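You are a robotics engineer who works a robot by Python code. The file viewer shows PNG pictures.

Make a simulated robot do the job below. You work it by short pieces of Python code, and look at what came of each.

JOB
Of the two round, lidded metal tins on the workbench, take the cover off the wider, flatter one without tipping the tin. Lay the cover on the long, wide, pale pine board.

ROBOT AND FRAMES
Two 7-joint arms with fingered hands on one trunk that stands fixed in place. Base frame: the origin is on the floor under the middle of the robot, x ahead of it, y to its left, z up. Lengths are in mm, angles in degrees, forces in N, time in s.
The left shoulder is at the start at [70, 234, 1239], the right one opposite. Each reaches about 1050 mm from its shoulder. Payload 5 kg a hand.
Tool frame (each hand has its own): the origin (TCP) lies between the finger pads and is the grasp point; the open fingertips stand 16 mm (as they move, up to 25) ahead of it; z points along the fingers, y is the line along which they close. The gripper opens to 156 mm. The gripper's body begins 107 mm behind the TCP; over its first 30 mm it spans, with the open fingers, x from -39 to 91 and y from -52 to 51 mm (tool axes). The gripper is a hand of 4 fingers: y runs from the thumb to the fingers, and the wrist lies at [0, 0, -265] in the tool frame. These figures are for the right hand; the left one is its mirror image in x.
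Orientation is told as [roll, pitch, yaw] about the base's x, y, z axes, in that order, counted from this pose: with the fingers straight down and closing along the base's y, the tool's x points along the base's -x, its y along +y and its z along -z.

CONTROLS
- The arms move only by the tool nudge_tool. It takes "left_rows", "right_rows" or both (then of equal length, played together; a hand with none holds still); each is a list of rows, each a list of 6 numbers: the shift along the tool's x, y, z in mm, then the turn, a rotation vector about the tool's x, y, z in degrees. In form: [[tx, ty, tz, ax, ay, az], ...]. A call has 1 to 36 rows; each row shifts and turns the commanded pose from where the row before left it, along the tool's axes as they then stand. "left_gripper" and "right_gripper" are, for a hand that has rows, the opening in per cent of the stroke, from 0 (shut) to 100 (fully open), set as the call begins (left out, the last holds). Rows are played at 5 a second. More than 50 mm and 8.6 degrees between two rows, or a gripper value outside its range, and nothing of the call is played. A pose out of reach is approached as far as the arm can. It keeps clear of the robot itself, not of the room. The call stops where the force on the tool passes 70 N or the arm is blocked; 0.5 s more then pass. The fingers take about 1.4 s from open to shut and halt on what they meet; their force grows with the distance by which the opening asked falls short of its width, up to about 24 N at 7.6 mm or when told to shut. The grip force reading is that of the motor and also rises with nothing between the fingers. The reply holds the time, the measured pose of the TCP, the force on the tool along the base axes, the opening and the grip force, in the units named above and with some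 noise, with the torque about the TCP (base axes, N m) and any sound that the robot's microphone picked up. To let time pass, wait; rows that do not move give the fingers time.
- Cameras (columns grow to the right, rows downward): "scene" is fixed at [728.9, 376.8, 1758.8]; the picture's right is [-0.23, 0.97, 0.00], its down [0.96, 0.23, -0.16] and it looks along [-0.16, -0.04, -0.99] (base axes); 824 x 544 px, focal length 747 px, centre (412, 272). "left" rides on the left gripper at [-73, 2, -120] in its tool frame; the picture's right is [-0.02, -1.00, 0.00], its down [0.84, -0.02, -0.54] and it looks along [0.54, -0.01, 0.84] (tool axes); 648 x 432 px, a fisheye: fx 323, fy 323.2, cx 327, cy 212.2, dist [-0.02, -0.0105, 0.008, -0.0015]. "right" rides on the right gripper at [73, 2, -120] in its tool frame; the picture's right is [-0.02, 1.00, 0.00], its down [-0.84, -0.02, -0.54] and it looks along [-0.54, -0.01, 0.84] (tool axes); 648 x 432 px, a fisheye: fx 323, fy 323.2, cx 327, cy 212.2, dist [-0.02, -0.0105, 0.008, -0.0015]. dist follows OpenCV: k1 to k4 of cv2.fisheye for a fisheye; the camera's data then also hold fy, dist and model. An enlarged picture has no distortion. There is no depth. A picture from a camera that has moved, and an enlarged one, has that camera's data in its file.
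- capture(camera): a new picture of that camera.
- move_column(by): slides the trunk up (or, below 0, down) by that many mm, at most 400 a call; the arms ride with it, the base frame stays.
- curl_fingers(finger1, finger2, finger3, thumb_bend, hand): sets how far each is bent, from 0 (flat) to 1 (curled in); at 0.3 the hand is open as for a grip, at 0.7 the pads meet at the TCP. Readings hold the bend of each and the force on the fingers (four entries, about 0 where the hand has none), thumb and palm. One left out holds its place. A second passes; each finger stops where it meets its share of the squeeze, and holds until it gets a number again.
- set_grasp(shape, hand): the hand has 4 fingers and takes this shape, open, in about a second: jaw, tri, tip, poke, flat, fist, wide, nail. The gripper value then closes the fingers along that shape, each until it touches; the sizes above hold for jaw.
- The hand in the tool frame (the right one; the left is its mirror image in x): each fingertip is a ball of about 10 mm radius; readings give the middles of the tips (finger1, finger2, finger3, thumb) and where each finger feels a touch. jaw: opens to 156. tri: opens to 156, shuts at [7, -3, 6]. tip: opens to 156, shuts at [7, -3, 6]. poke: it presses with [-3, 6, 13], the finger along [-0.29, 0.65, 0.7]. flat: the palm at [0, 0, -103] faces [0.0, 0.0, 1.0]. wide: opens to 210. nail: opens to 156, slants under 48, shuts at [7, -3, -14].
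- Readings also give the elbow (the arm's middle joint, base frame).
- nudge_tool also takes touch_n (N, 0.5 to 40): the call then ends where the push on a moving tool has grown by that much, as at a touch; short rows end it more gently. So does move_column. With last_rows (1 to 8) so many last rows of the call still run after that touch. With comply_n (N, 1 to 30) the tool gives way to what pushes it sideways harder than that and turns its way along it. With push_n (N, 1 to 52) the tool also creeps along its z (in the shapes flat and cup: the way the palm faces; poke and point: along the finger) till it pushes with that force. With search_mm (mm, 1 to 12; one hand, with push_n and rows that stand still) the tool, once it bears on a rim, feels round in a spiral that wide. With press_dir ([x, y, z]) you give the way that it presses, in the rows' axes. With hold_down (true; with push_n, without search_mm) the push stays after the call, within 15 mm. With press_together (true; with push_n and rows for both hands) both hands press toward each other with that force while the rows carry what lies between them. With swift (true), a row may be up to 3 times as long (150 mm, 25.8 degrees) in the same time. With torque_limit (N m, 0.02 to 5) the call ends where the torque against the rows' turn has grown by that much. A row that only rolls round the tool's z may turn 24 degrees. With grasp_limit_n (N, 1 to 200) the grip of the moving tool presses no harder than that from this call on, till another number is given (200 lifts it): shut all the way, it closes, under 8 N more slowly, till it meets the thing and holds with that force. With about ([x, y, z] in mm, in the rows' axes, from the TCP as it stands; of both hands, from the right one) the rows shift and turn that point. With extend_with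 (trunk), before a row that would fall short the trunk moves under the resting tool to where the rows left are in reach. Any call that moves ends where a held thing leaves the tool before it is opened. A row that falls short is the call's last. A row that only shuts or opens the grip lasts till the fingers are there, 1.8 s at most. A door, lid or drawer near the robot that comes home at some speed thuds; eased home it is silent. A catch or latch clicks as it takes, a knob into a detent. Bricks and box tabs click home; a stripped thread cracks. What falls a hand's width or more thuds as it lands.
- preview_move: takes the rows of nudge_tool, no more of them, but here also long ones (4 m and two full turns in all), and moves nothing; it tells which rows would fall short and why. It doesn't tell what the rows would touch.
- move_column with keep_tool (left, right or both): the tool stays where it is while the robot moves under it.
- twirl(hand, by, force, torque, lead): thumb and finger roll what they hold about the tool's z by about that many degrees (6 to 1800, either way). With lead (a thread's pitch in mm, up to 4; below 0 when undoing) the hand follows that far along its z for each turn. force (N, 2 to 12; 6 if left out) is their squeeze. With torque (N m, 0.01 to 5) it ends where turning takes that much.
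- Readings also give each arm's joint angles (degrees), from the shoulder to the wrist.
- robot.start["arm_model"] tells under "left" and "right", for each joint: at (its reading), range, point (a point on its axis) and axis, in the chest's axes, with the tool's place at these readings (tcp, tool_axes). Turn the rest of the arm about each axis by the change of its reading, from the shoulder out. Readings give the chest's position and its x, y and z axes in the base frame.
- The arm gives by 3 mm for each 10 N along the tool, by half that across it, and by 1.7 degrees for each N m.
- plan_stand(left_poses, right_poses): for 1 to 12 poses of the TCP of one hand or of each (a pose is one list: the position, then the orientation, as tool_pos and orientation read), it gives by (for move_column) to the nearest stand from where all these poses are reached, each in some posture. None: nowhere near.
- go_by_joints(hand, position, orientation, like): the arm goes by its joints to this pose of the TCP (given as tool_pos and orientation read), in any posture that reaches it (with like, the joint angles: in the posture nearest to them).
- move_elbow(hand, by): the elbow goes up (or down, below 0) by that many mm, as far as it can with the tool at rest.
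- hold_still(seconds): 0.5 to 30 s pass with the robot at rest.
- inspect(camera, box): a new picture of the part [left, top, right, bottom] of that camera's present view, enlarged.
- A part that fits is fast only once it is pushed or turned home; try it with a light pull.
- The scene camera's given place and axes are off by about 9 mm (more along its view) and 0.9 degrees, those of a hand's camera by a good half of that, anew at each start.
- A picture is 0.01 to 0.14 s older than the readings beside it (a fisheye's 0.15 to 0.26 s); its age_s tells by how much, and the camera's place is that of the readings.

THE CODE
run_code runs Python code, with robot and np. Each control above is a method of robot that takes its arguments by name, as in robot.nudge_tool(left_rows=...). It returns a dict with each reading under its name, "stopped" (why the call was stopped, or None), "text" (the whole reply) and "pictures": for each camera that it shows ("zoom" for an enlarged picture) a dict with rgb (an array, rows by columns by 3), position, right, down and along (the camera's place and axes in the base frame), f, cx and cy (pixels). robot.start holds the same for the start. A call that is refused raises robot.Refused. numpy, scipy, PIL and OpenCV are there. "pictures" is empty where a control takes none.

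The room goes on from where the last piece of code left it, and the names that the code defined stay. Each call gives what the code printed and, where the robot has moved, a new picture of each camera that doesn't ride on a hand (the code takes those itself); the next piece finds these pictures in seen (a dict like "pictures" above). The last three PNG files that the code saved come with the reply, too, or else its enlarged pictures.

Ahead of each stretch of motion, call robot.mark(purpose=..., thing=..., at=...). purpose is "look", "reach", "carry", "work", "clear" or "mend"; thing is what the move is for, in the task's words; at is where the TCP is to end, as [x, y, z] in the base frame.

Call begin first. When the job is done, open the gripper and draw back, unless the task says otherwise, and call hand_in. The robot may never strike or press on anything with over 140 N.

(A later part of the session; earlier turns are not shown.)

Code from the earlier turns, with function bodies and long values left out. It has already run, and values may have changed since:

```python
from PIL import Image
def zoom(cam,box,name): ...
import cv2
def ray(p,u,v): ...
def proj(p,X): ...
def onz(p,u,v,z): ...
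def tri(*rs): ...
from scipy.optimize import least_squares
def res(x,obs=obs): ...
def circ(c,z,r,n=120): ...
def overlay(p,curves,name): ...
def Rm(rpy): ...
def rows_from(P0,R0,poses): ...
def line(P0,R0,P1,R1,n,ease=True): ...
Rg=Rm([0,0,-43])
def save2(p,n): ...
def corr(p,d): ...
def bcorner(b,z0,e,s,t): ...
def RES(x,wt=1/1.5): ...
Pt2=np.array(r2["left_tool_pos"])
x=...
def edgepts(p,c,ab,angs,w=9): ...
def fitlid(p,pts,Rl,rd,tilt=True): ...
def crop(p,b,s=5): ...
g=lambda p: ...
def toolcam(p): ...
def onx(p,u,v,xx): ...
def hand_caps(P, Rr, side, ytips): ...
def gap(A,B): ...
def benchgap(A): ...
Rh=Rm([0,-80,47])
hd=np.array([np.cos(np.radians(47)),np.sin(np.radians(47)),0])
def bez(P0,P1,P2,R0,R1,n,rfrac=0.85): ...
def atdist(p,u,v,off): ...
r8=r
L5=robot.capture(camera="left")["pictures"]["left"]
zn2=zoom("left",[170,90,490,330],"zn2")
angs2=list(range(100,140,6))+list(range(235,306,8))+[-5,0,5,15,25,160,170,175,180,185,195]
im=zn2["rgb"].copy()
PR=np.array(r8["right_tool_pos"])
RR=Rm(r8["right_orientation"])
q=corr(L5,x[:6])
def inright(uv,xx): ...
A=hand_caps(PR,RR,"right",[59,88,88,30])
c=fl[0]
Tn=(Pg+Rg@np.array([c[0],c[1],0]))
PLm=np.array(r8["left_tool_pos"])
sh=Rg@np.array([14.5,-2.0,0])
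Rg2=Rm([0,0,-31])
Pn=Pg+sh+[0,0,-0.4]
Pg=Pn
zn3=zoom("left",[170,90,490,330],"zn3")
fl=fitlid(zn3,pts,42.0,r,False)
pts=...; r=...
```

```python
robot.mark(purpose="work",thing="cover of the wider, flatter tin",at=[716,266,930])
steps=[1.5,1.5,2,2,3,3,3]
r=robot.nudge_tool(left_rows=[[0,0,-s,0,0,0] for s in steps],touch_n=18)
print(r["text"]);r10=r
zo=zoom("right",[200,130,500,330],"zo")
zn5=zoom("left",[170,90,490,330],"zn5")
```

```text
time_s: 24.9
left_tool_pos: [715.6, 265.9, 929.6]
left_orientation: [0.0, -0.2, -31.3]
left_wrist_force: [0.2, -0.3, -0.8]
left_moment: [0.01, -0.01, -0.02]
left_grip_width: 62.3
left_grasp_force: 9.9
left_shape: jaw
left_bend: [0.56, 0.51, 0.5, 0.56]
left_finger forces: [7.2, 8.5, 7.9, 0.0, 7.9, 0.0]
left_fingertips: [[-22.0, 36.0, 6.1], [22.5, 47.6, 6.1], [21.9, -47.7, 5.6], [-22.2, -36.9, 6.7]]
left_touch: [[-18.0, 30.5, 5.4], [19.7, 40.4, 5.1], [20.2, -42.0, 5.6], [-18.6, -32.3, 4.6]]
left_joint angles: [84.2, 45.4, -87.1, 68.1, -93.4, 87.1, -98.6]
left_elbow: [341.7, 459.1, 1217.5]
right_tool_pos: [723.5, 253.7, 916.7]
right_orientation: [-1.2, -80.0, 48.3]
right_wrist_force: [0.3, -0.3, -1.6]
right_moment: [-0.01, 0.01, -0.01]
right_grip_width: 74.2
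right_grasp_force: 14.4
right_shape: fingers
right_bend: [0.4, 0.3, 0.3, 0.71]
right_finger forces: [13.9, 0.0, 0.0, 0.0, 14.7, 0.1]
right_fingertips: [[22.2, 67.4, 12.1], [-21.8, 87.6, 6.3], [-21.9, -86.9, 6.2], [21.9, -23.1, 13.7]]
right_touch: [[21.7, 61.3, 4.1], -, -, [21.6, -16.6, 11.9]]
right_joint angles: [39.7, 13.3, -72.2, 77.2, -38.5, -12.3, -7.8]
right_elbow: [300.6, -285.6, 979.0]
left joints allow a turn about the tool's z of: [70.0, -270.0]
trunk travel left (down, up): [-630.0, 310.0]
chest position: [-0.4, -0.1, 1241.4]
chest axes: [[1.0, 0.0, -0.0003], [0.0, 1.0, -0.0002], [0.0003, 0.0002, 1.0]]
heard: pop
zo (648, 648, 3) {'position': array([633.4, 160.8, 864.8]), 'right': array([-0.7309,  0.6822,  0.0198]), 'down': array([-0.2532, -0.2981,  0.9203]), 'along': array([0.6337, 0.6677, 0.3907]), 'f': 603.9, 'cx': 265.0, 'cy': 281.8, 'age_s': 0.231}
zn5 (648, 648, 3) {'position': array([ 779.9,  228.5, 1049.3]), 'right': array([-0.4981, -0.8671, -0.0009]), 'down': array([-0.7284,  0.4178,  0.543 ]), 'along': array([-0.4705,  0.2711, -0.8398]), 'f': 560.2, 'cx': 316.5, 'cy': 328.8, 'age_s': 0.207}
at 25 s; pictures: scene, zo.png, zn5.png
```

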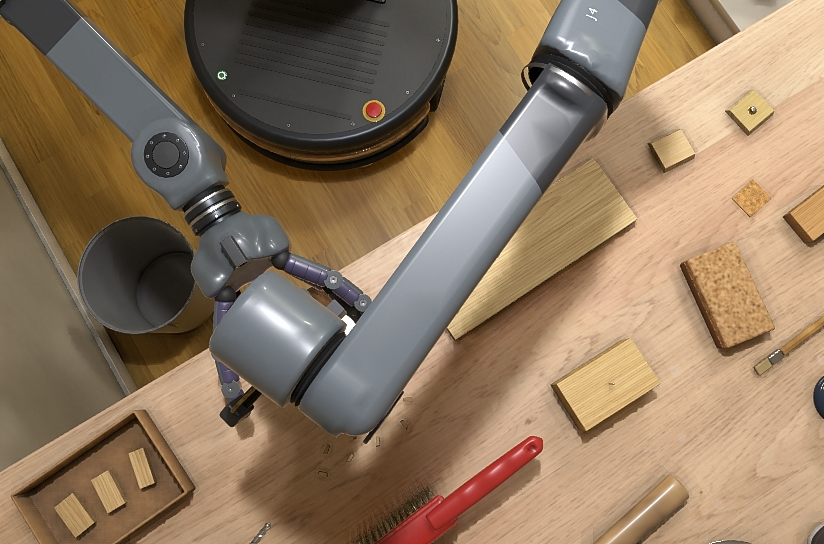

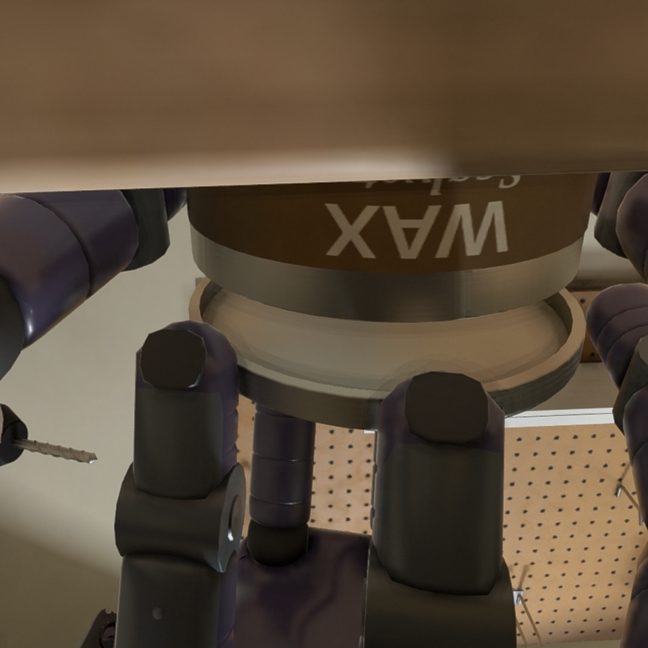

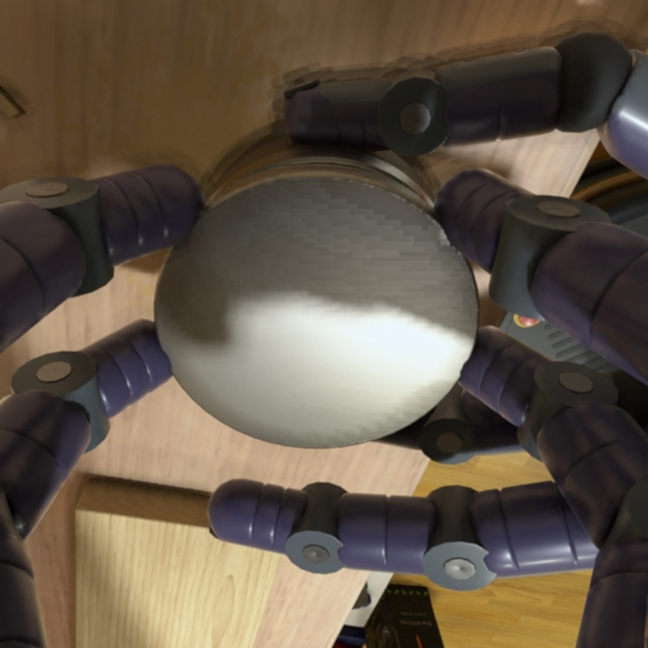

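```python
angs3=list(range(75,135,6))+list(range(240,301,8))+[-10,-5,0,178,183,188,193]
pts=edgepts(zn5,(317,312),(161.5,135.5),angs3,5);fl=fitlid(zn5,pts,42.0,r10,False);print(fl,fitlid(zn5,pts,42.0,r10))
tc=np.array(r10["left_touch"]);g_=least_squares(lambda c:np.hypot(tc[:,0]-c[0],tc[:,1]-c[1])-c[2],[10,0,42.]);print(g_.x.round(1),g_.fun.round(1))
lc=np.array([11.3,-0.7,0])
PLm=np.array(r10["left_tool_pos"]);A=hand_caps(np.array(r10["right_tool_pos"]),Rm(r10["right_orientation"]),"right",[67,88,88,23])
B0=np.array([537.6,470.1]);bu=np.array([np.cos(np.radians(137)),np.sin(np.radians(137))])
Bp=B0-20*bu
Pp=np.r_[Bp,930]-Rg2@lc;print(Pp)
def cub(P0,P1,P2,P3,n):
    out=[]
    for i in range(1,n+1):
        s=i/n;e=0.55*s+0.45*(3*s*s-2*s**3)
        out.append(((1-e)**3*P0+3*e*(1-e)**2*P1+3*e*e*(1-e)*P2+e**3*P3,Rg2))
    return out
P1=PLm+[0,0,45]
cp=[(PLm+[0,0,10],Rg2),(PLm+[0,0,26],Rg2),(P1,Rg2)]+cub(P1,P1+[0,0,75],Pp+[25,-30,110],Pp,11)
def withlid(P):
    H=hand_caps(P,Rg2,"left",[36,48,48,37]);a=np.linspace(0,2*np.pi,24)
    ring=(Rg2@(np.c_[39*np.cos(a),39*np.sin(a),np.full(24,5.)]+lc).T).T+P
    return np.r_[H[0],ring],np.r_[H[1],np.full(24,4.)]
for P,_ in cp: print(P.round(0),round(gap(A,withlid(P)),1))
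rows=rows_from(PLm,Rg2,cp);print(np.linalg.norm(np.array(rows)[:,:3],axis=1).round(0))
print(robot.preview_move(left_rows=rows+[[0,0,18,0,0,0]])["text"])
```

```text
(array([10.6,  1. ,  1.1]), array([0., 0.]), np.float64(0.11)) (array([1.3, 1.2, 6.1]), array([109.2,  -3.2]), np.float64(0.19))
[10.1 -1.  42.4] [-0.1  0.1 -0.1  0.1]
[562.27359118 451.24011966 930.        ]
[716. 266. 940.] 6.3
[716. 266. 956.] 6.4
[716. 266. 975.] 17.5
[714. 268. 987.] 24.4
[ 709.  274. 1001.] 30.1
[ 698.  288. 1013.] 36.2
[ 681.  308. 1021.] 43.2
[ 660.  333. 1023.] 50.6
[ 636.  362. 1019.] 51.4
[ 614.  389. 1007.] 62.4
[593. 414. 991.] 77.8
[578. 432. 970.] 92.5
[568. 444. 949.] 104.8
[562. 451. 930.] 110.2
[10. 16. 19. 13. 16. 21. 27. 33. 37. 38. 36. 32. 27. 21.]
every row is in reach
left fingertips at the last pose, as now bent (base frame): [[600.0, 470.0, 907.0], [568.0, 503.0, 907.0], [519.0, 421.0, 907.0], [562.0, 408.0, 907.0]]
at 25 s; pictures: scene
```

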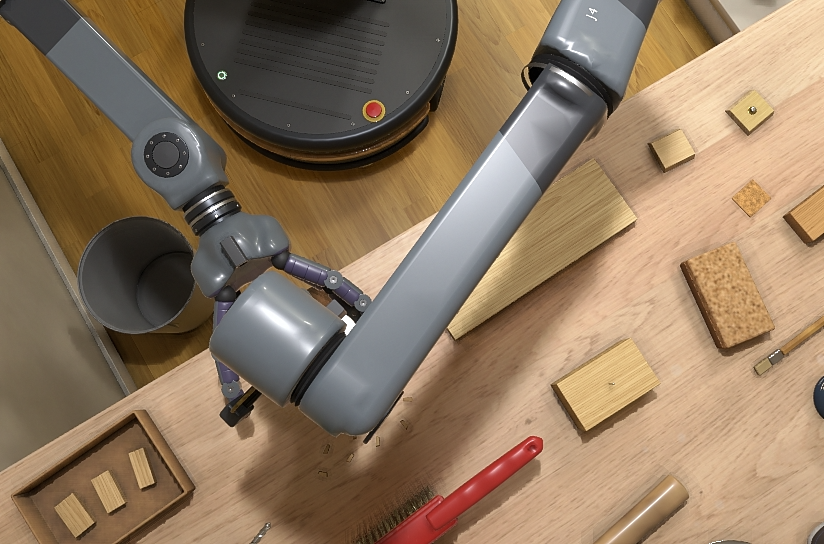

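```python
lc=np.array([10.5,-0.7,0]);Pp=np.r_[Bp,928]-Rg2@lc
cp=[(PLm+[0,0,10],Rg2),(PLm+[0,0,26],Rg2),(P1,Rg2)]+cub(P1,P1+[0,0,75],Pp+[25,-30,110],Pp,11)
robot.mark(purpose="carry",thing="cover, to the pale pine board",at=[float(v) for v in Pp.round(0)])
dn=[float(v) for v in Rh.T@np.array([0,0,-0.4])]+[0,0,0]
rr_=[dn]*3+[[0]*6]*(len(cp)-3)
r=robot.nudge_tool(left_rows=rows_from(PLm,Rg2,cp),right_rows=rr_)
print(r["text"]);r11=r
L6=robot.capture(camera="left")["pictures"]["left"];save2(L6,"l6")
zn6=zoom("left",[150,20,510,400],"zn6")
```

```text
time_s: 28.2
left_tool_pos: [563.1, 450.6, 929.7]
left_orientation: [0.1, -0.2, -31.3]
left_wrist_force: [-0.1, -0.2, 0.0]
left_moment: [0.02, 0.01, 0.02]
left_grip_width: 61.9
left_grasp_force: 10.2
left_shape: jaw
left_bend: [0.57, 0.51, 0.5, 0.56]
left_finger forces: [7.4, 8.4, 8.1, 0.1, 7.7, 0.0]
left_fingertips: [[-22.0, 36.0, 6.1], [22.5, 47.6, 6.1], [21.9, -47.7, 5.6], [-22.2, -36.9, 6.7]]
left_touch: [[-18.2, 30.4, 4.9], [19.7, 39.9, 5.2], [20.4, -41.8, 5.2], [-18.0, -32.0, 3.2]]
left_joint angles: [80.3, 80.8, -85.2, 93.1, -91.8, 85.1, -109.0]
left_elbow: [155.2, 578.3, 1229.4]
right_tool_pos: [723.6, 254.0, 916.4]
right_orientation: [-0.6, -80.1, 47.7]
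right_wrist_force: [0.6, -0.7, 3.2]
right_moment: [0.07, 0.05, -0.05]
right_grip_width: 74.2
right_grasp_force: 14.1
right_shape: fingers
right_bend: [0.4, 0.3, 0.3, 0.71]
right_finger forces: [14.1, 0.0, 0.1, 0.1, 14.7, 0.0]
right_fingertips: [[22.2, 67.4, 12.1], [-21.8, 87.6, 6.3], [-21.9, -86.9, 6.2], [21.9, -23.1, 13.7]]
right_touch: [[21.0, 60.7, 4.3], -, -, [21.8, -17.1, 11.4]]
right_joint angles: [39.5, 13.1, -72.0, 76.9, -38.7, -12.1, -7.7]
right_elbow: [299.8, -283.9, 980.1]
left joints allow a turn about the tool's z of: [60.0, -280.0]
right joints allow a turn about the tool's z of: [150.0, -250.0]
trunk travel left (down, up): [-630.0, 310.0]
chest position: [-0.8, -0.2, 1241.5]
chest axes: [[1.0, 0.0, 0.0001], [0.0, 1.0, 0.0], [-0.0001, 0.0, 1.0]]
zn6 (648, 648, 3) {'position': array([ 624.5,  414.9, 1048.8]), 'right': array([-4.997e-01, -8.663e-01,  2.000e-04]), 'down': array([-0.7282,  0.4201,  0.5416]), 'along': array([-0.4692,  0.2705, -0.8407]), 'f': 411.3, 'cx': 317.0, 'cy': 329.0, 'age_s': 0.204}
at 28 s; pictures: scene, l6.png, zn6.png
```

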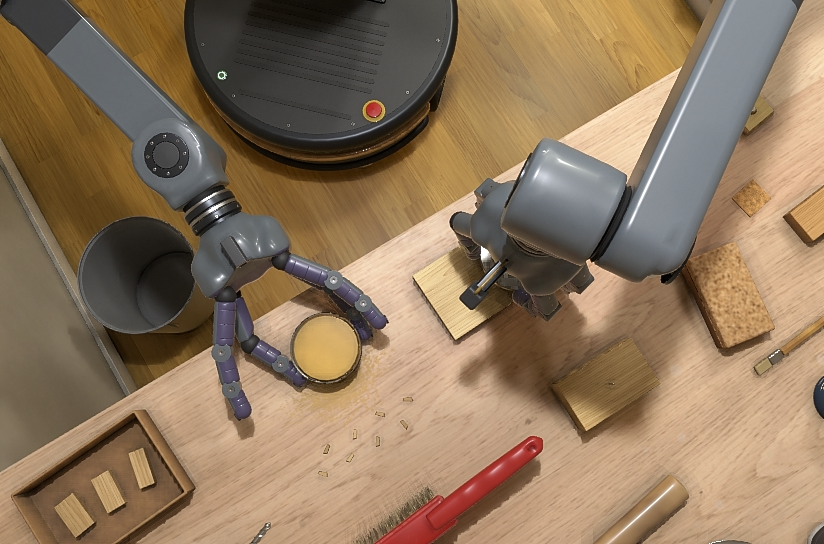

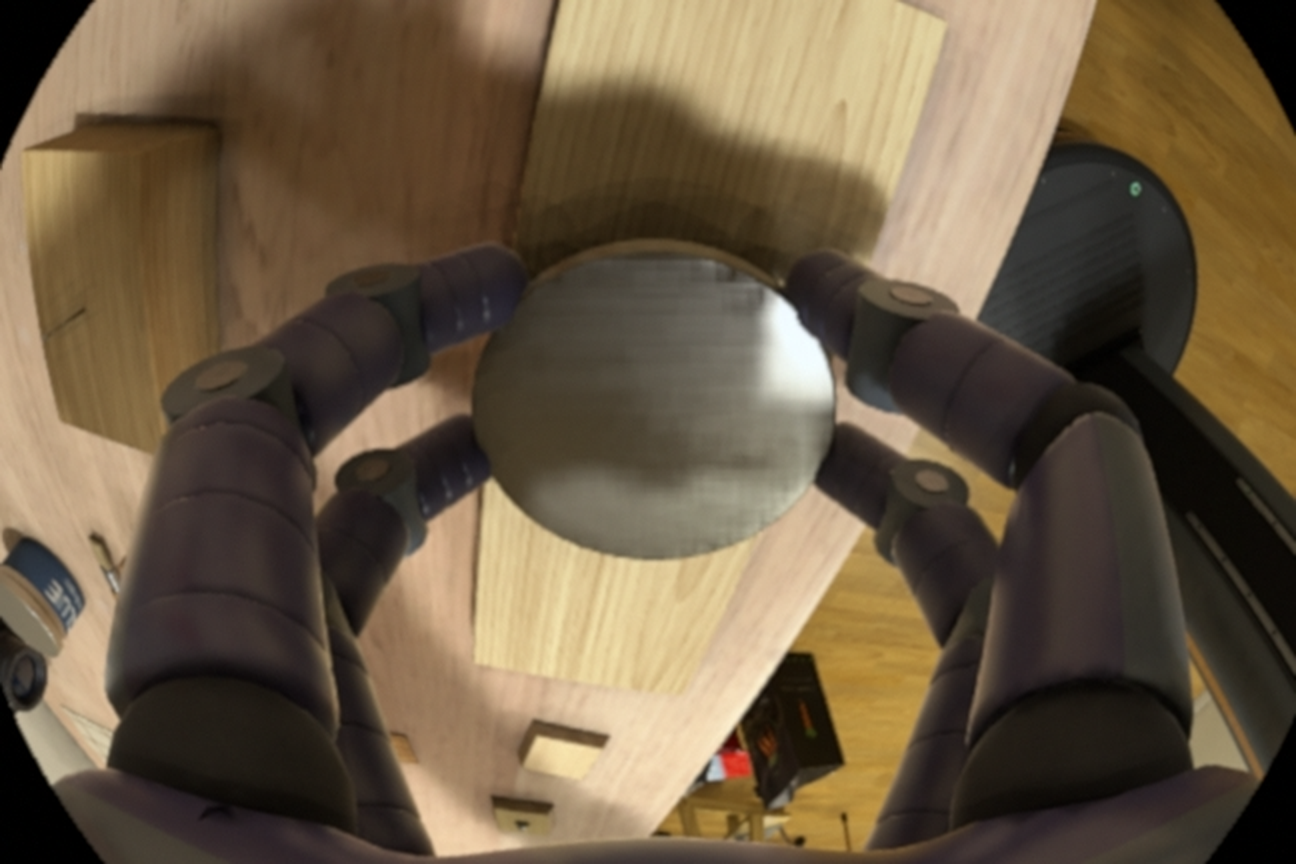

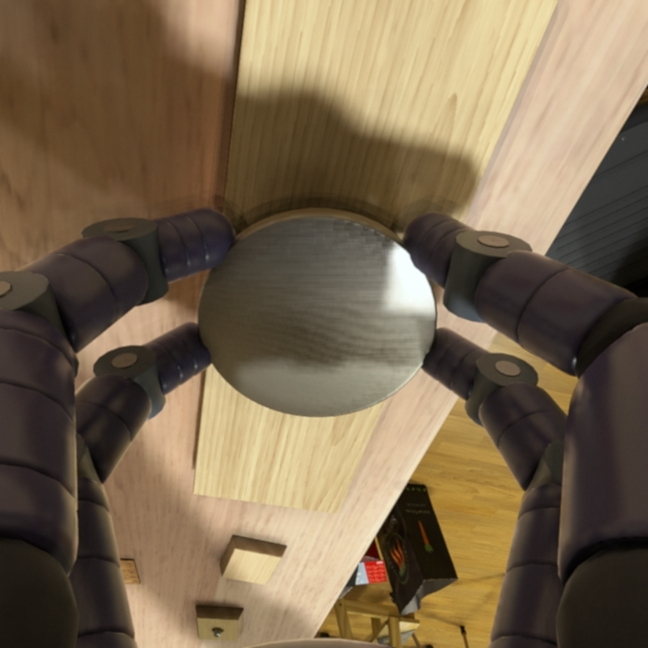

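```python
q=corr(zn6,x[:6]);bw=np.array([bu[1],-bu[0]])
for zt in (894,895.5,897):
    e=[onz(q,*uv,zt) for uv in ((245,5),(228,170),(195,493),(554,5),(478,180),(336,511))]
    print(zt,[round(float((E_[:2]-B0)@bw),1) for E_ in e],[round(float((E_[:2]-B0)@bu)) for E_ in e])
pts=edgepts(zn6,(317.5,316.5),(118.5,99.5),angs3,4);fl=fitlid(zn6,pts,42.0,r11,False);print(fl)
Pq=Pt2*0+np.array(zn6["position"])-Rm(r11["left_orientation"])@np.array([-73,2,-120.])
Xc=Pq+Rm(r11["left_orientation"])@fl[0];print(Pq,Xc,(Xc[:2]-B0)@bw,(Xc[:2]-B0)@bu)
```

```text
894 [43.5, 43.3, 42.3, -47.4, -46.7, -45.2] [-108, -60, 131, -129, -77, 129]
895.5 [43.2, 43.0, 42.1, -46.8, -46.1, -44.6] [-108, -60, 129, -129, -77, 126]
897 [43.0, 42.8, 41.9, -46.1, -45.5, -44.0] [-108, -61, 127, -129, -77, 124]
(array([10.9,  0.8,  1.5]), array([0., 0.]), np.float64(0.08))
[561.55258056 451.07708519 928.54260566] [552.66048056 457.42289435 927.00596524] 0.9997749029442166 -19.660303473558137
at 28 s; pictures: none, as the robot has not moved
```

```python
Pc=Pp.copy();Pd=Pc+np.r_[-2.3*bw,-13]
robot.mark(purpose="carry",thing="cover, onto the pale pine board",at=[float(v) for v in (Pd+[0,0,-3]).round(0)])
ps=line(Pc,Rg2,Pd,Rg2,3,ease=False)+[(Pd+[0,0,-1.0*i],Rg2) for i in range(1,7)]
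r=robot.nudge_tool(left_rows=rows_from(Pc,Rg2,ps),touch_n=1.5)
print(r["text"]);r12=r
zn7=zoom("left",[170,90,490,330],"zn7")
```

```text
time_s: 29.8
left_tool_pos: [560.7, 449.7, 915.6]
left_orientation: [0.1, -0.2, -31.3]
left_wrist_force: [-0.4, -0.2, 0.3]
left_moment: [0.03, -0.01, 0.01]
left_grip_width: 61.9
left_grasp_force: 9.7
left_shape: jaw
left_bend: [0.57, 0.51, 0.5, 0.56]
left_finger forces: [7.3, 9.5, 8.2, 0.1, 8.0, 0.1]
left_fingertips: [[-22.0, 36.0, 6.1], [22.5, 47.6, 6.1], [21.9, -47.7, 5.6], [-22.2, -36.9, 6.7]]
left_touch: [[-17.6, 31.5, 4.5], [21.0, 41.4, 6.1], [20.0, -42.2, 5.0], [-17.9, -31.6, 4.4]]
left_joint angles: [78.1, 80.7, -84.8, 93.2, -92.3, 83.4, -108.7]
left_elbow: [155.5, 576.6, 1228.0]
right_tool_pos: [723.6, 254.1, 916.4]
right_orientation: [-0.7, -80.0, 47.9]
right_wrist_force: [0.8, -0.9, 2.1]
right_moment: [0.02, 0.07, 0.01]
right_grip_width: 74.2
right_grasp_force: 13.9
right_shape: fingers
right_bend: [0.4, 0.3, 0.3, 0.71]
right_finger forces: [14.0, 0.0, 0.0, 0.0, 14.8, 0.0]
right_fingertips: [[22.2, 67.4, 12.1], [-21.8, 87.6, 6.3], [-21.9, -86.9, 6.2], [21.9, -23.1, 13.7]]
right_touch: [[21.9, 60.7, 4.5], -, -, [21.7, -17.2, 12.7]]
right_joint angles: [39.8, 13.2, -72.3, 76.6, -40.0, -12.0, -6.1]
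right_elbow: [300.6, -281.6, 979.7]
left joints allow a turn about the tool's z of: [60.0, -280.0]
trunk travel left (down, up): [-630.0, 310.0]
chest position: [-0.6, -0.3, 1243.3]
chest axes: [[1.0, 0.0, 0.0], [0.0, 1.0, -0.0001], [0.0, 0.0001, 1.0]]
stopped in row 5 (left hand): the force on the tool changed by as much as was asked; the commanded pose now lies on the row's line, as far along as the tool got
zn7 (648, 648, 3) {'position': array([ 622.6,  413.3, 1035.1]), 'right': array([-0.4999, -0.8661, -0.0021]), 'down': array([-0.7282,  0.4189,  0.5424]), 'along': array([-0.4689,  0.2728, -0.8401]), 'f': 560.2, 'cx': 316.5, 'cy': 328.8, 'age_s': 0.192}
at 30 s; pictures: scene, zn7.png
```

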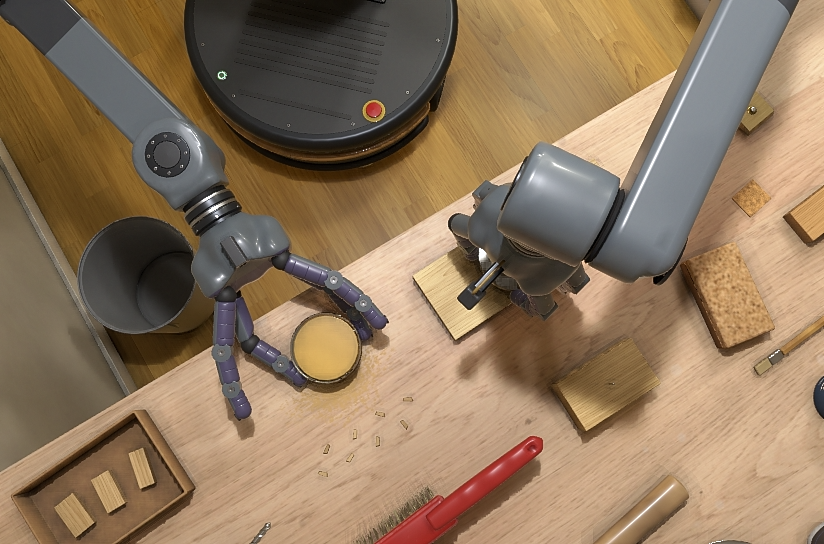

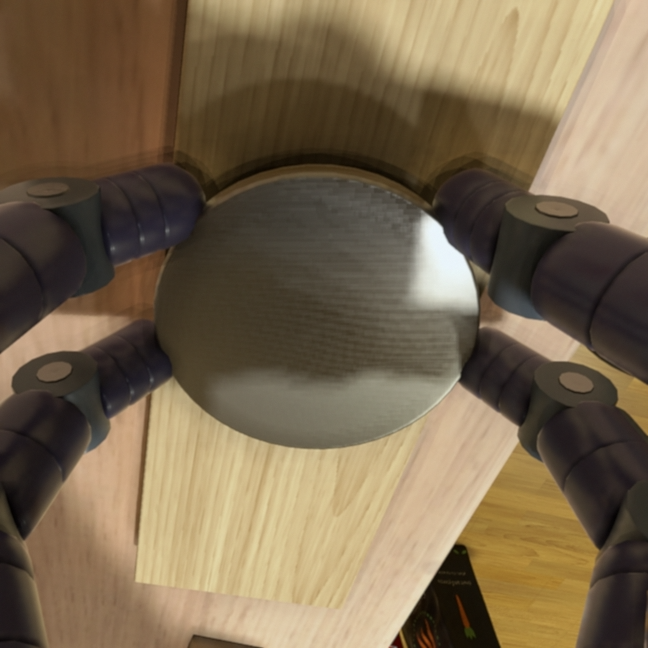

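```python
r=robot.hold_still(seconds=0.5)
for k in ("left_tool_pos","left_mean force","left_finger forces","left_touch","left_moment","right_mean force"): print(k,r[k])
zn8=zoom("left",[170,90,490,330],"zn8")
q=corr(zn8,x[:6])
for zt in (894,896,898,900):
    e=[onz(q,*uv,zt) for uv in ((188,5),(177,140),(136,581),(611,5),(545,160),(338,606))]
    print(zt,[round(float((E_[:2]-B0)@bw),1) for E_ in e],[round(float((E_[:2]-B0)@bu)) for E_ in e])
```

```text
left_tool_pos [560.7, 449.7, 915.6]
left_mean force [-0.52, 0.08, 0.62]
left_finger forces [7.3, 9.6, 8.2, 0.0, 8.0, 0.0]
left_touch [[-17.5, 31.4, 5.4], [21.1, 40.3, 5.8], [20.0, -41.6, 4.6], [-18.6, -32.6, 3.7]]
left_moment [0.01, 0.0, -0.03]
right_mean force [0.06, -0.16, 1.31]
zn8 (648, 648, 3) {'position': array([ 622.6,  413.3, 1035.1]), 'right': array([-0.4998, -0.8662, -0.0021]), 'down': array([-0.7282,  0.4188,  0.5424]), 'along': array([-0.469 ,  0.2726, -0.8401]), 'f': 560.2, 'cx': 316.5, 'cy': 328.8, 'age_s': 0.202}
894 [42.9, 42.6, 42.7, -48.5, -49.1, -45.4] [-85, -55, 133, -106, -71, 131]
896 [42.6, 42.2, 42.3, -47.6, -48.2, -44.6] [-85, -56, 130, -106, -71, 128]
898 [42.2, 41.9, 41.9, -46.7, -47.3, -43.7] [-85, -56, 127, -106, -72, 124]
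900 [41.8, 41.5, 41.6, -45.8, -46.4, -42.9] [-85, -57, 124, -105, -72, 121]
at 30 s; pictures: scene, zn8.png
```

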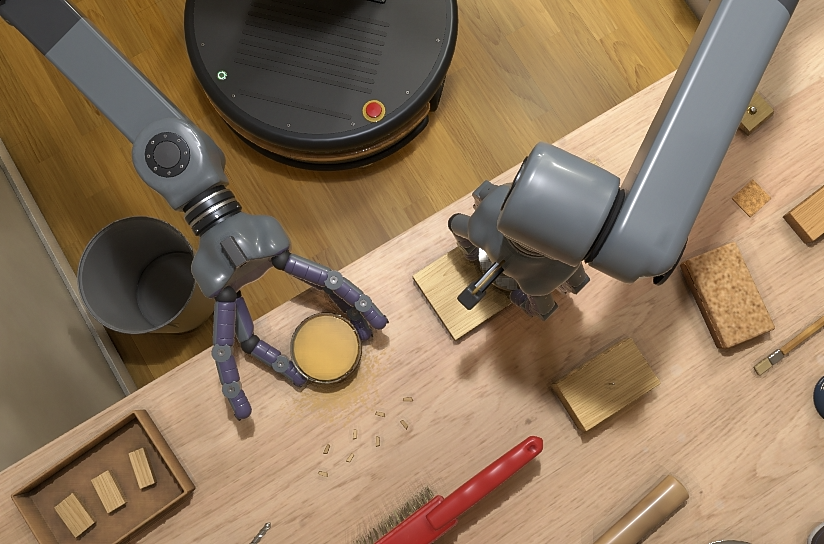

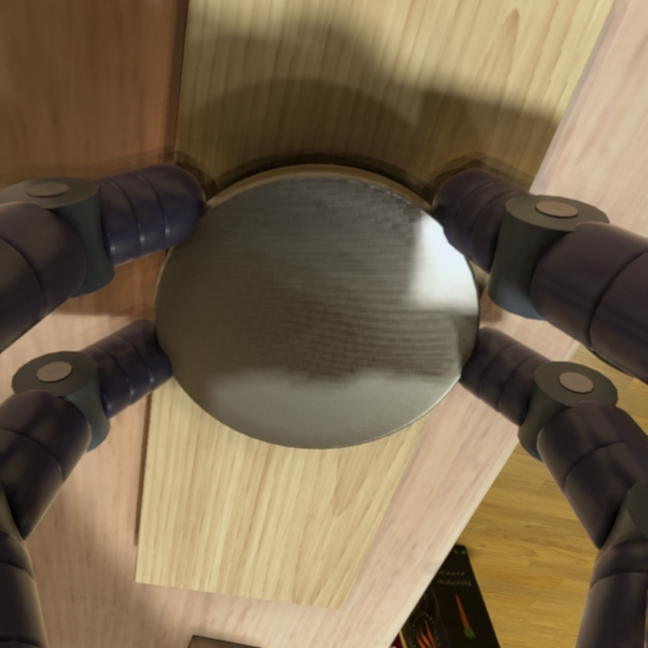

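```python
robot.mark(purpose="clear",thing="cover and tin (let go)",at=[561,450,916])
r=robot.nudge_tool(left_rows=[[0]*6]*2,right_rows=[[0]*6]*2,left_gripper=68,right_gripper=100)
print(r["text"]);r13=r
zn9=zoom("left",[170,90,490,330],"zn9")
```

```text
time_s: 32.1
left_tool_pos: [560.9, 449.8, 915.3]
left_orientation: [0.0, -0.2, -31.3]
left_wrist_force: [0.5, 0.4, -0.3]
left_mean force: [0.04, 0.08, 0.0]
left_moment: [0.0, 0.03, 0.01]
left_grip_width: 107.4
left_grasp_force: 0.0
left_shape: jaw
left_bend: [0.43, 0.42, 0.42, 0.42]
left_finger forces: [0.0, 0.0, 0.1, 0.0, 0.0, 0.0]
left_fingertips: [[-21.6, 61.8, 5.6], [22.2, 63.1, 5.6], [22.5, -63.5, 6.3], [-23.4, -63.0, 5.6]]
left_joint angles: [78.1, 80.7, -84.8, 93.2, -92.3, 83.4, -108.8]
left_elbow: [155.5, 576.6, 1228.0]
right_tool_pos: [723.8, 254.7, 915.7]
right_orientation: [-1.2, -80.0, 48.3]
right_wrist_force: [-0.5, -0.5, -0.4]
right_mean force: [-0.11, 0.01, 0.39]
right_moment: [-0.01, -0.01, -0.01]
right_grip_width: 155.8
right_grasp_force: 0.1
right_shape: jaw
right_bend: [0.3, 0.3, 0.3, 0.3]
right_finger forces: [0.1, 0.0, 0.0, 0.0, 0.0, 0.0]
right_fingertips: [[21.9, 86.9, 6.1], [-21.8, 87.6, 6.3], [-21.9, -86.9, 6.2], [22.8, -88.1, 6.2]]
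right_joint angles: [39.8, 13.2, -72.3, 76.6, -40.0, -12.0, -6.2]
right_elbow: [300.6, -281.6, 979.7]
left joints allow a turn about the tool's z of: [60.0, -280.0]
right joints allow a turn about the tool's z of: [150.0, -250.0]
trunk travel left (down, up): [-630.0, 310.0]
chest position: [-0.4, -0.2, 1243.4]
chest axes: [[1.0, 0.0, -0.0002], [0.0, 1.0, -0.0002], [0.0002, 0.0002, 1.0]]
zn9 (648, 648, 3) {'position': array([ 622.8,  413.5, 1034.8]), 'right': array([-0.5001, -0.866 , -0.001 ]), 'down': array([-0.728 ,  0.4197,  0.5421]), 'along': array([-0.469 ,  0.2719, -0.8403]), 'f': 560.2, 'cx': 316.5, 'cy': 328.8, 'age_s': 0.2}
at 32 s; pictures: scene, zn9.png
```

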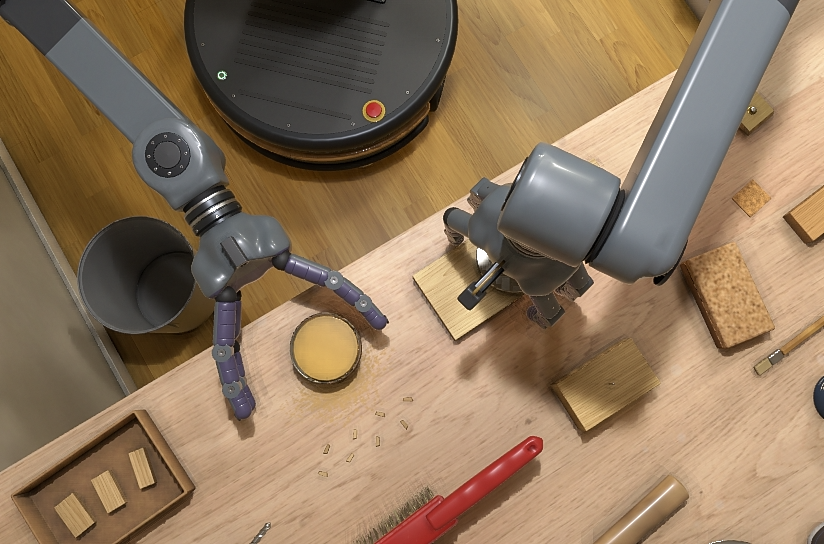

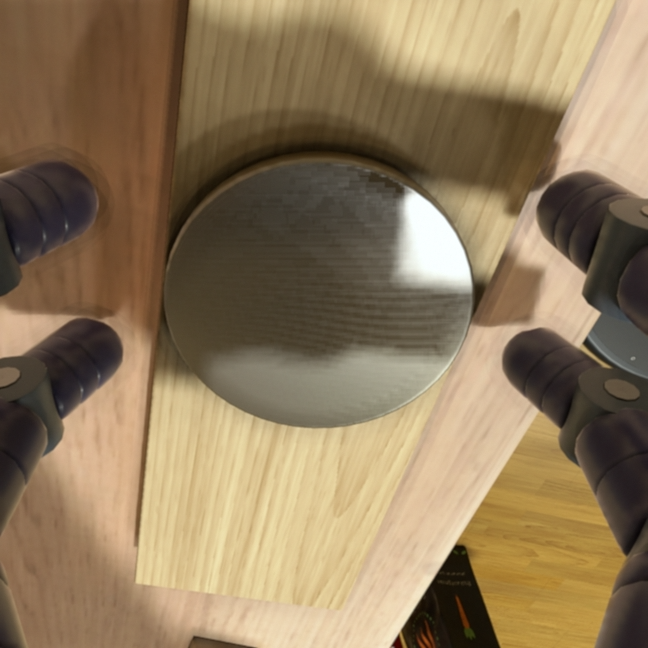

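```python
Pl=np.array(r13["left_tool_pos"]);Pr=np.array(r13["right_tool_pos"])
Ple=Pl+[-35,50,160];Pre=Pr-140*hd+[0,0,70]
robot.mark(purpose="clear",thing="cover and tin",at=[float(v) for v in Ple.round(0)])
lp=[(P,Rg2) for P,_ in bez(Pl,Pl+[0,0,100],Ple,Rg2,Rg2,7)]
rp=[(P,Rh) for P,_ in bez(Pr,Pr-90*hd+[0,0,15],Pre,Rh,Rh,7)]
r=robot.nudge_tool(left_rows=rows_from(Pl,Rg2,lp),right_rows=rows_from(Pr,Rh,rp),left_gripper=100)
print(r["text"])
L7=robot.capture(camera="left")["pictures"]["left"];save2(L7,"l7")
R7=robot.capture(camera="right")["pictures"]["right"];save2(R7,"r7")
zs=zoom("scene",[250,170,650,430],"zs")
```

```text
time_s: 34.0
left_tool_pos: [524.1, 501.4, 1074.5]
left_orientation: [0.0, -0.3, -31.3]
left_wrist_force: [0.0, 0.3, 0.4]
left_moment: [0.02, 0.0, -0.01]
left_grip_width: 155.8
left_grasp_force: 0.2
left_shape: jaw
left_bend: [0.3, 0.3, 0.3, 0.3]
left_finger forces: [0.1, 0.0, 0.1, 0.0, 0.0, 0.1]
left_fingertips: [[-21.6, 88.1, 5.6], [22.5, 87.0, 7.1], [22.9, -87.3, 6.6], [-21.9, -88.8, 7.5]]
left_joint angles: [86.0, 87.6, -73.8, 94.1, -89.2, 101.9, -114.8]
left_elbow: [115.9, 582.3, 1252.9]
right_tool_pos: [628.6, 153.6, 985.9]
right_orientation: [-1.1, -80.0, 48.2]
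right_wrist_force: [0.2, -0.6, 0.0]
right_moment: [0.0, 0.04, -0.03]
right_grip_width: 156.2
right_grasp_force: 0.1
right_shape: jaw
right_bend: [0.3, 0.3, 0.3, 0.3]
right_finger forces: [0.0, 0.1, 0.0, 0.1, 0.1, 0.0]
right_fingertips: [[21.7, 88.6, 7.0], [-21.8, 87.6, 6.3], [-21.9, -86.9, 6.2], [22.8, -88.1, 6.2]]
right_joint angles: [42.3, 38.4, -79.2, 110.6, -29.5, -23.8, -8.7]
right_elbow: [276.6, -427.3, 1033.0]
left joints allow a turn about the tool's z of: [50.0, -280.0]
right joints allow a turn about the tool's z of: [200.0, -240.0]
trunk travel left (down, up): [-630.0, 310.0]
chest position: [-0.5, -0.1, 1243.3]
chest axes: [[1.0, 0.0, -0.0001], [0.0, 1.0, -0.0004], [0.0001, 0.0004, 1.0]]
zs (544, 824, 3) {'position': array([ 728.9,  376.8, 1758.8]), 'right': array([-0.2348,  0.972 ,  0.    ]), 'down': array([ 0.9587,  0.2316, -0.1648]), 'along': array([-0.1602, -0.0387, -0.9863]), 'f': 1539.5, 'cx': 333.7, 'cy': 214.3, 'age_s': 0.048}
at 34 s; pictures: scene, l7.png, r7.png, zs.png
```

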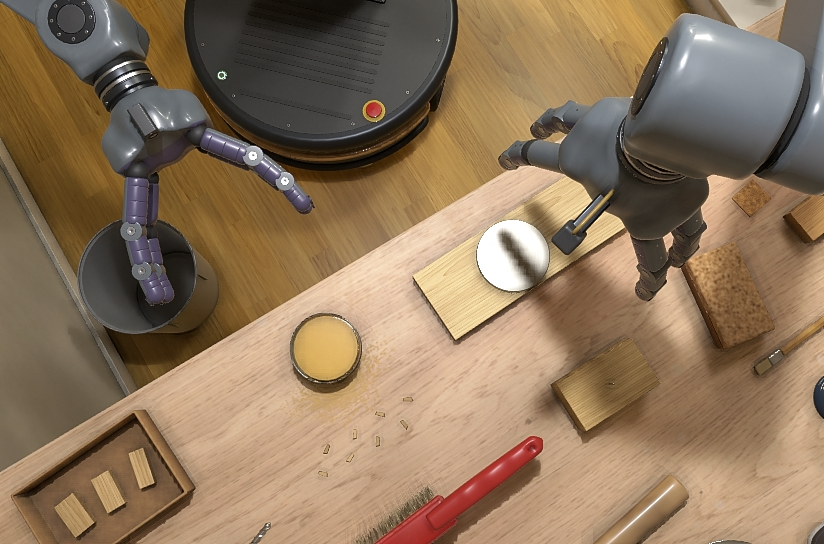

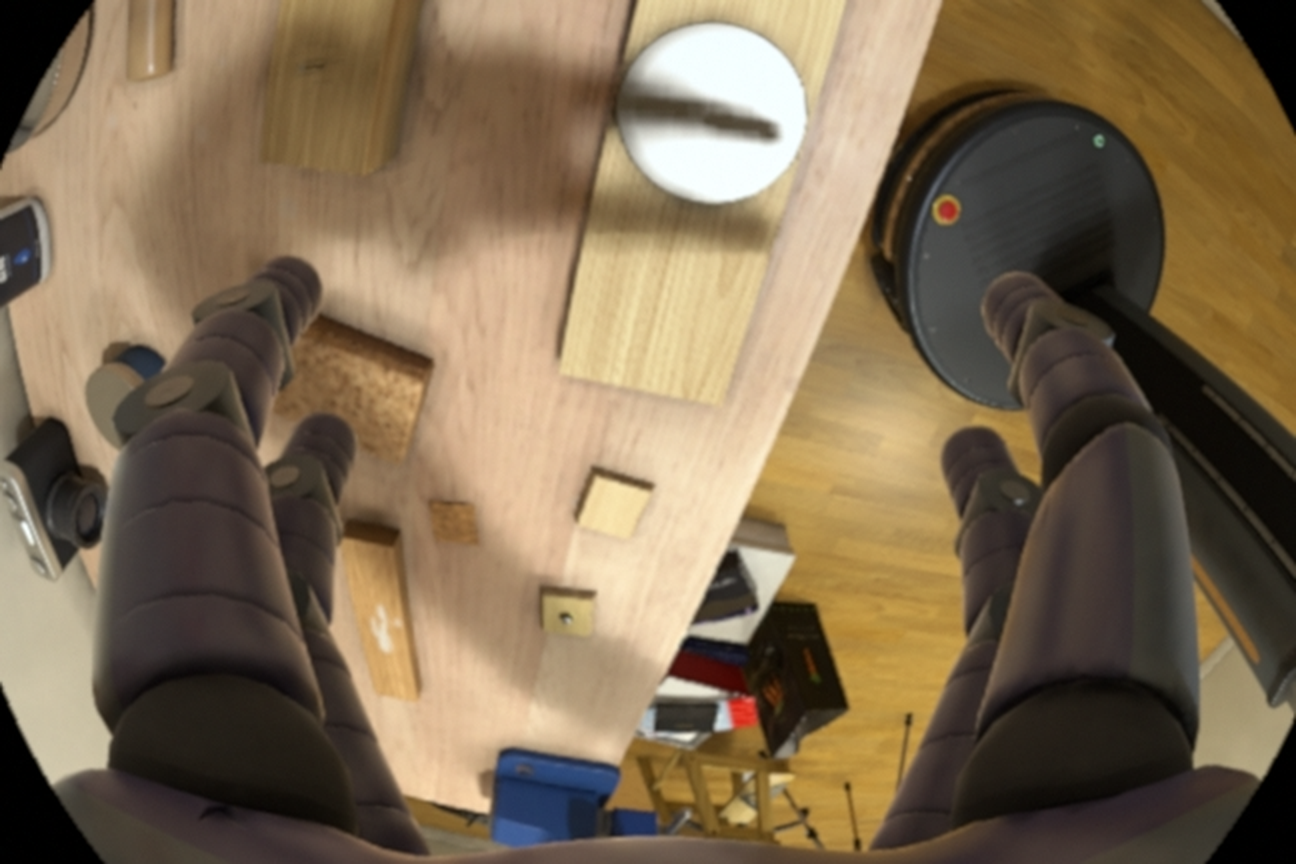

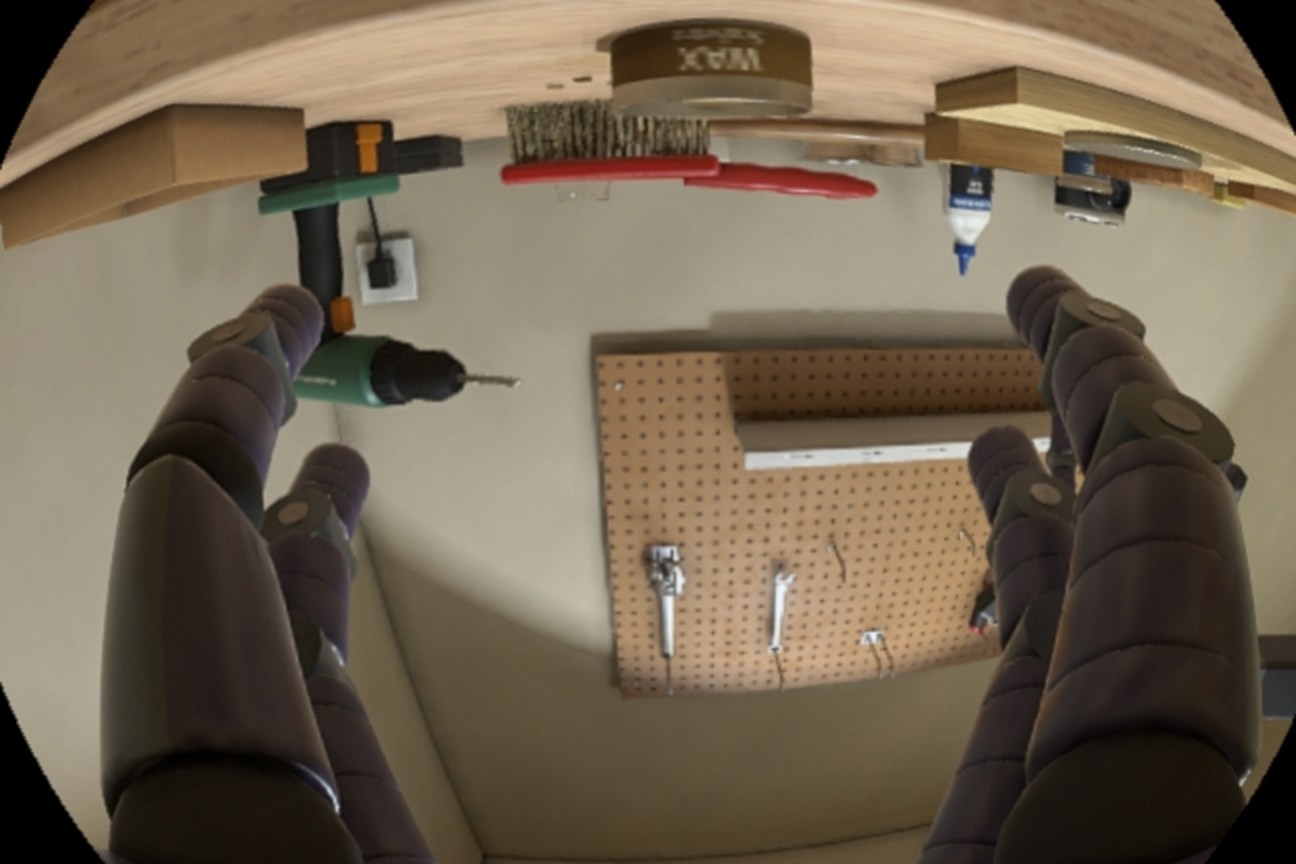

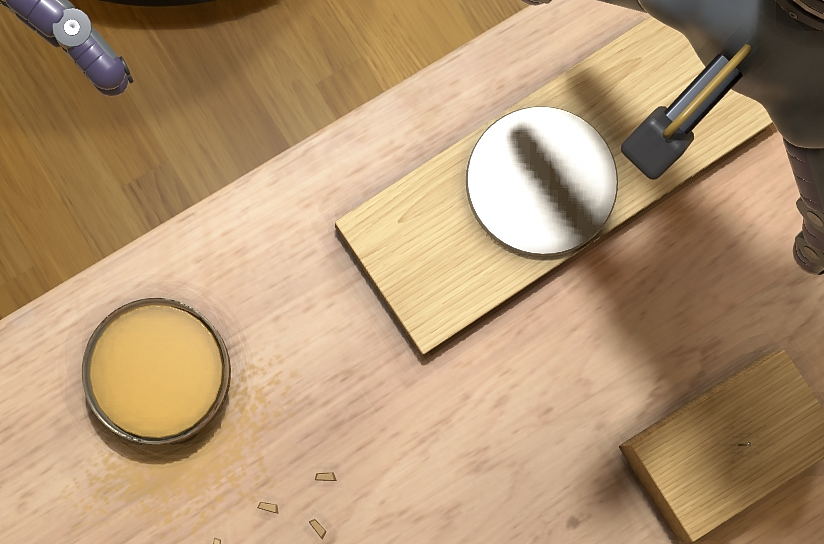

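Request:
hand_in()

```text
Handed in.
```

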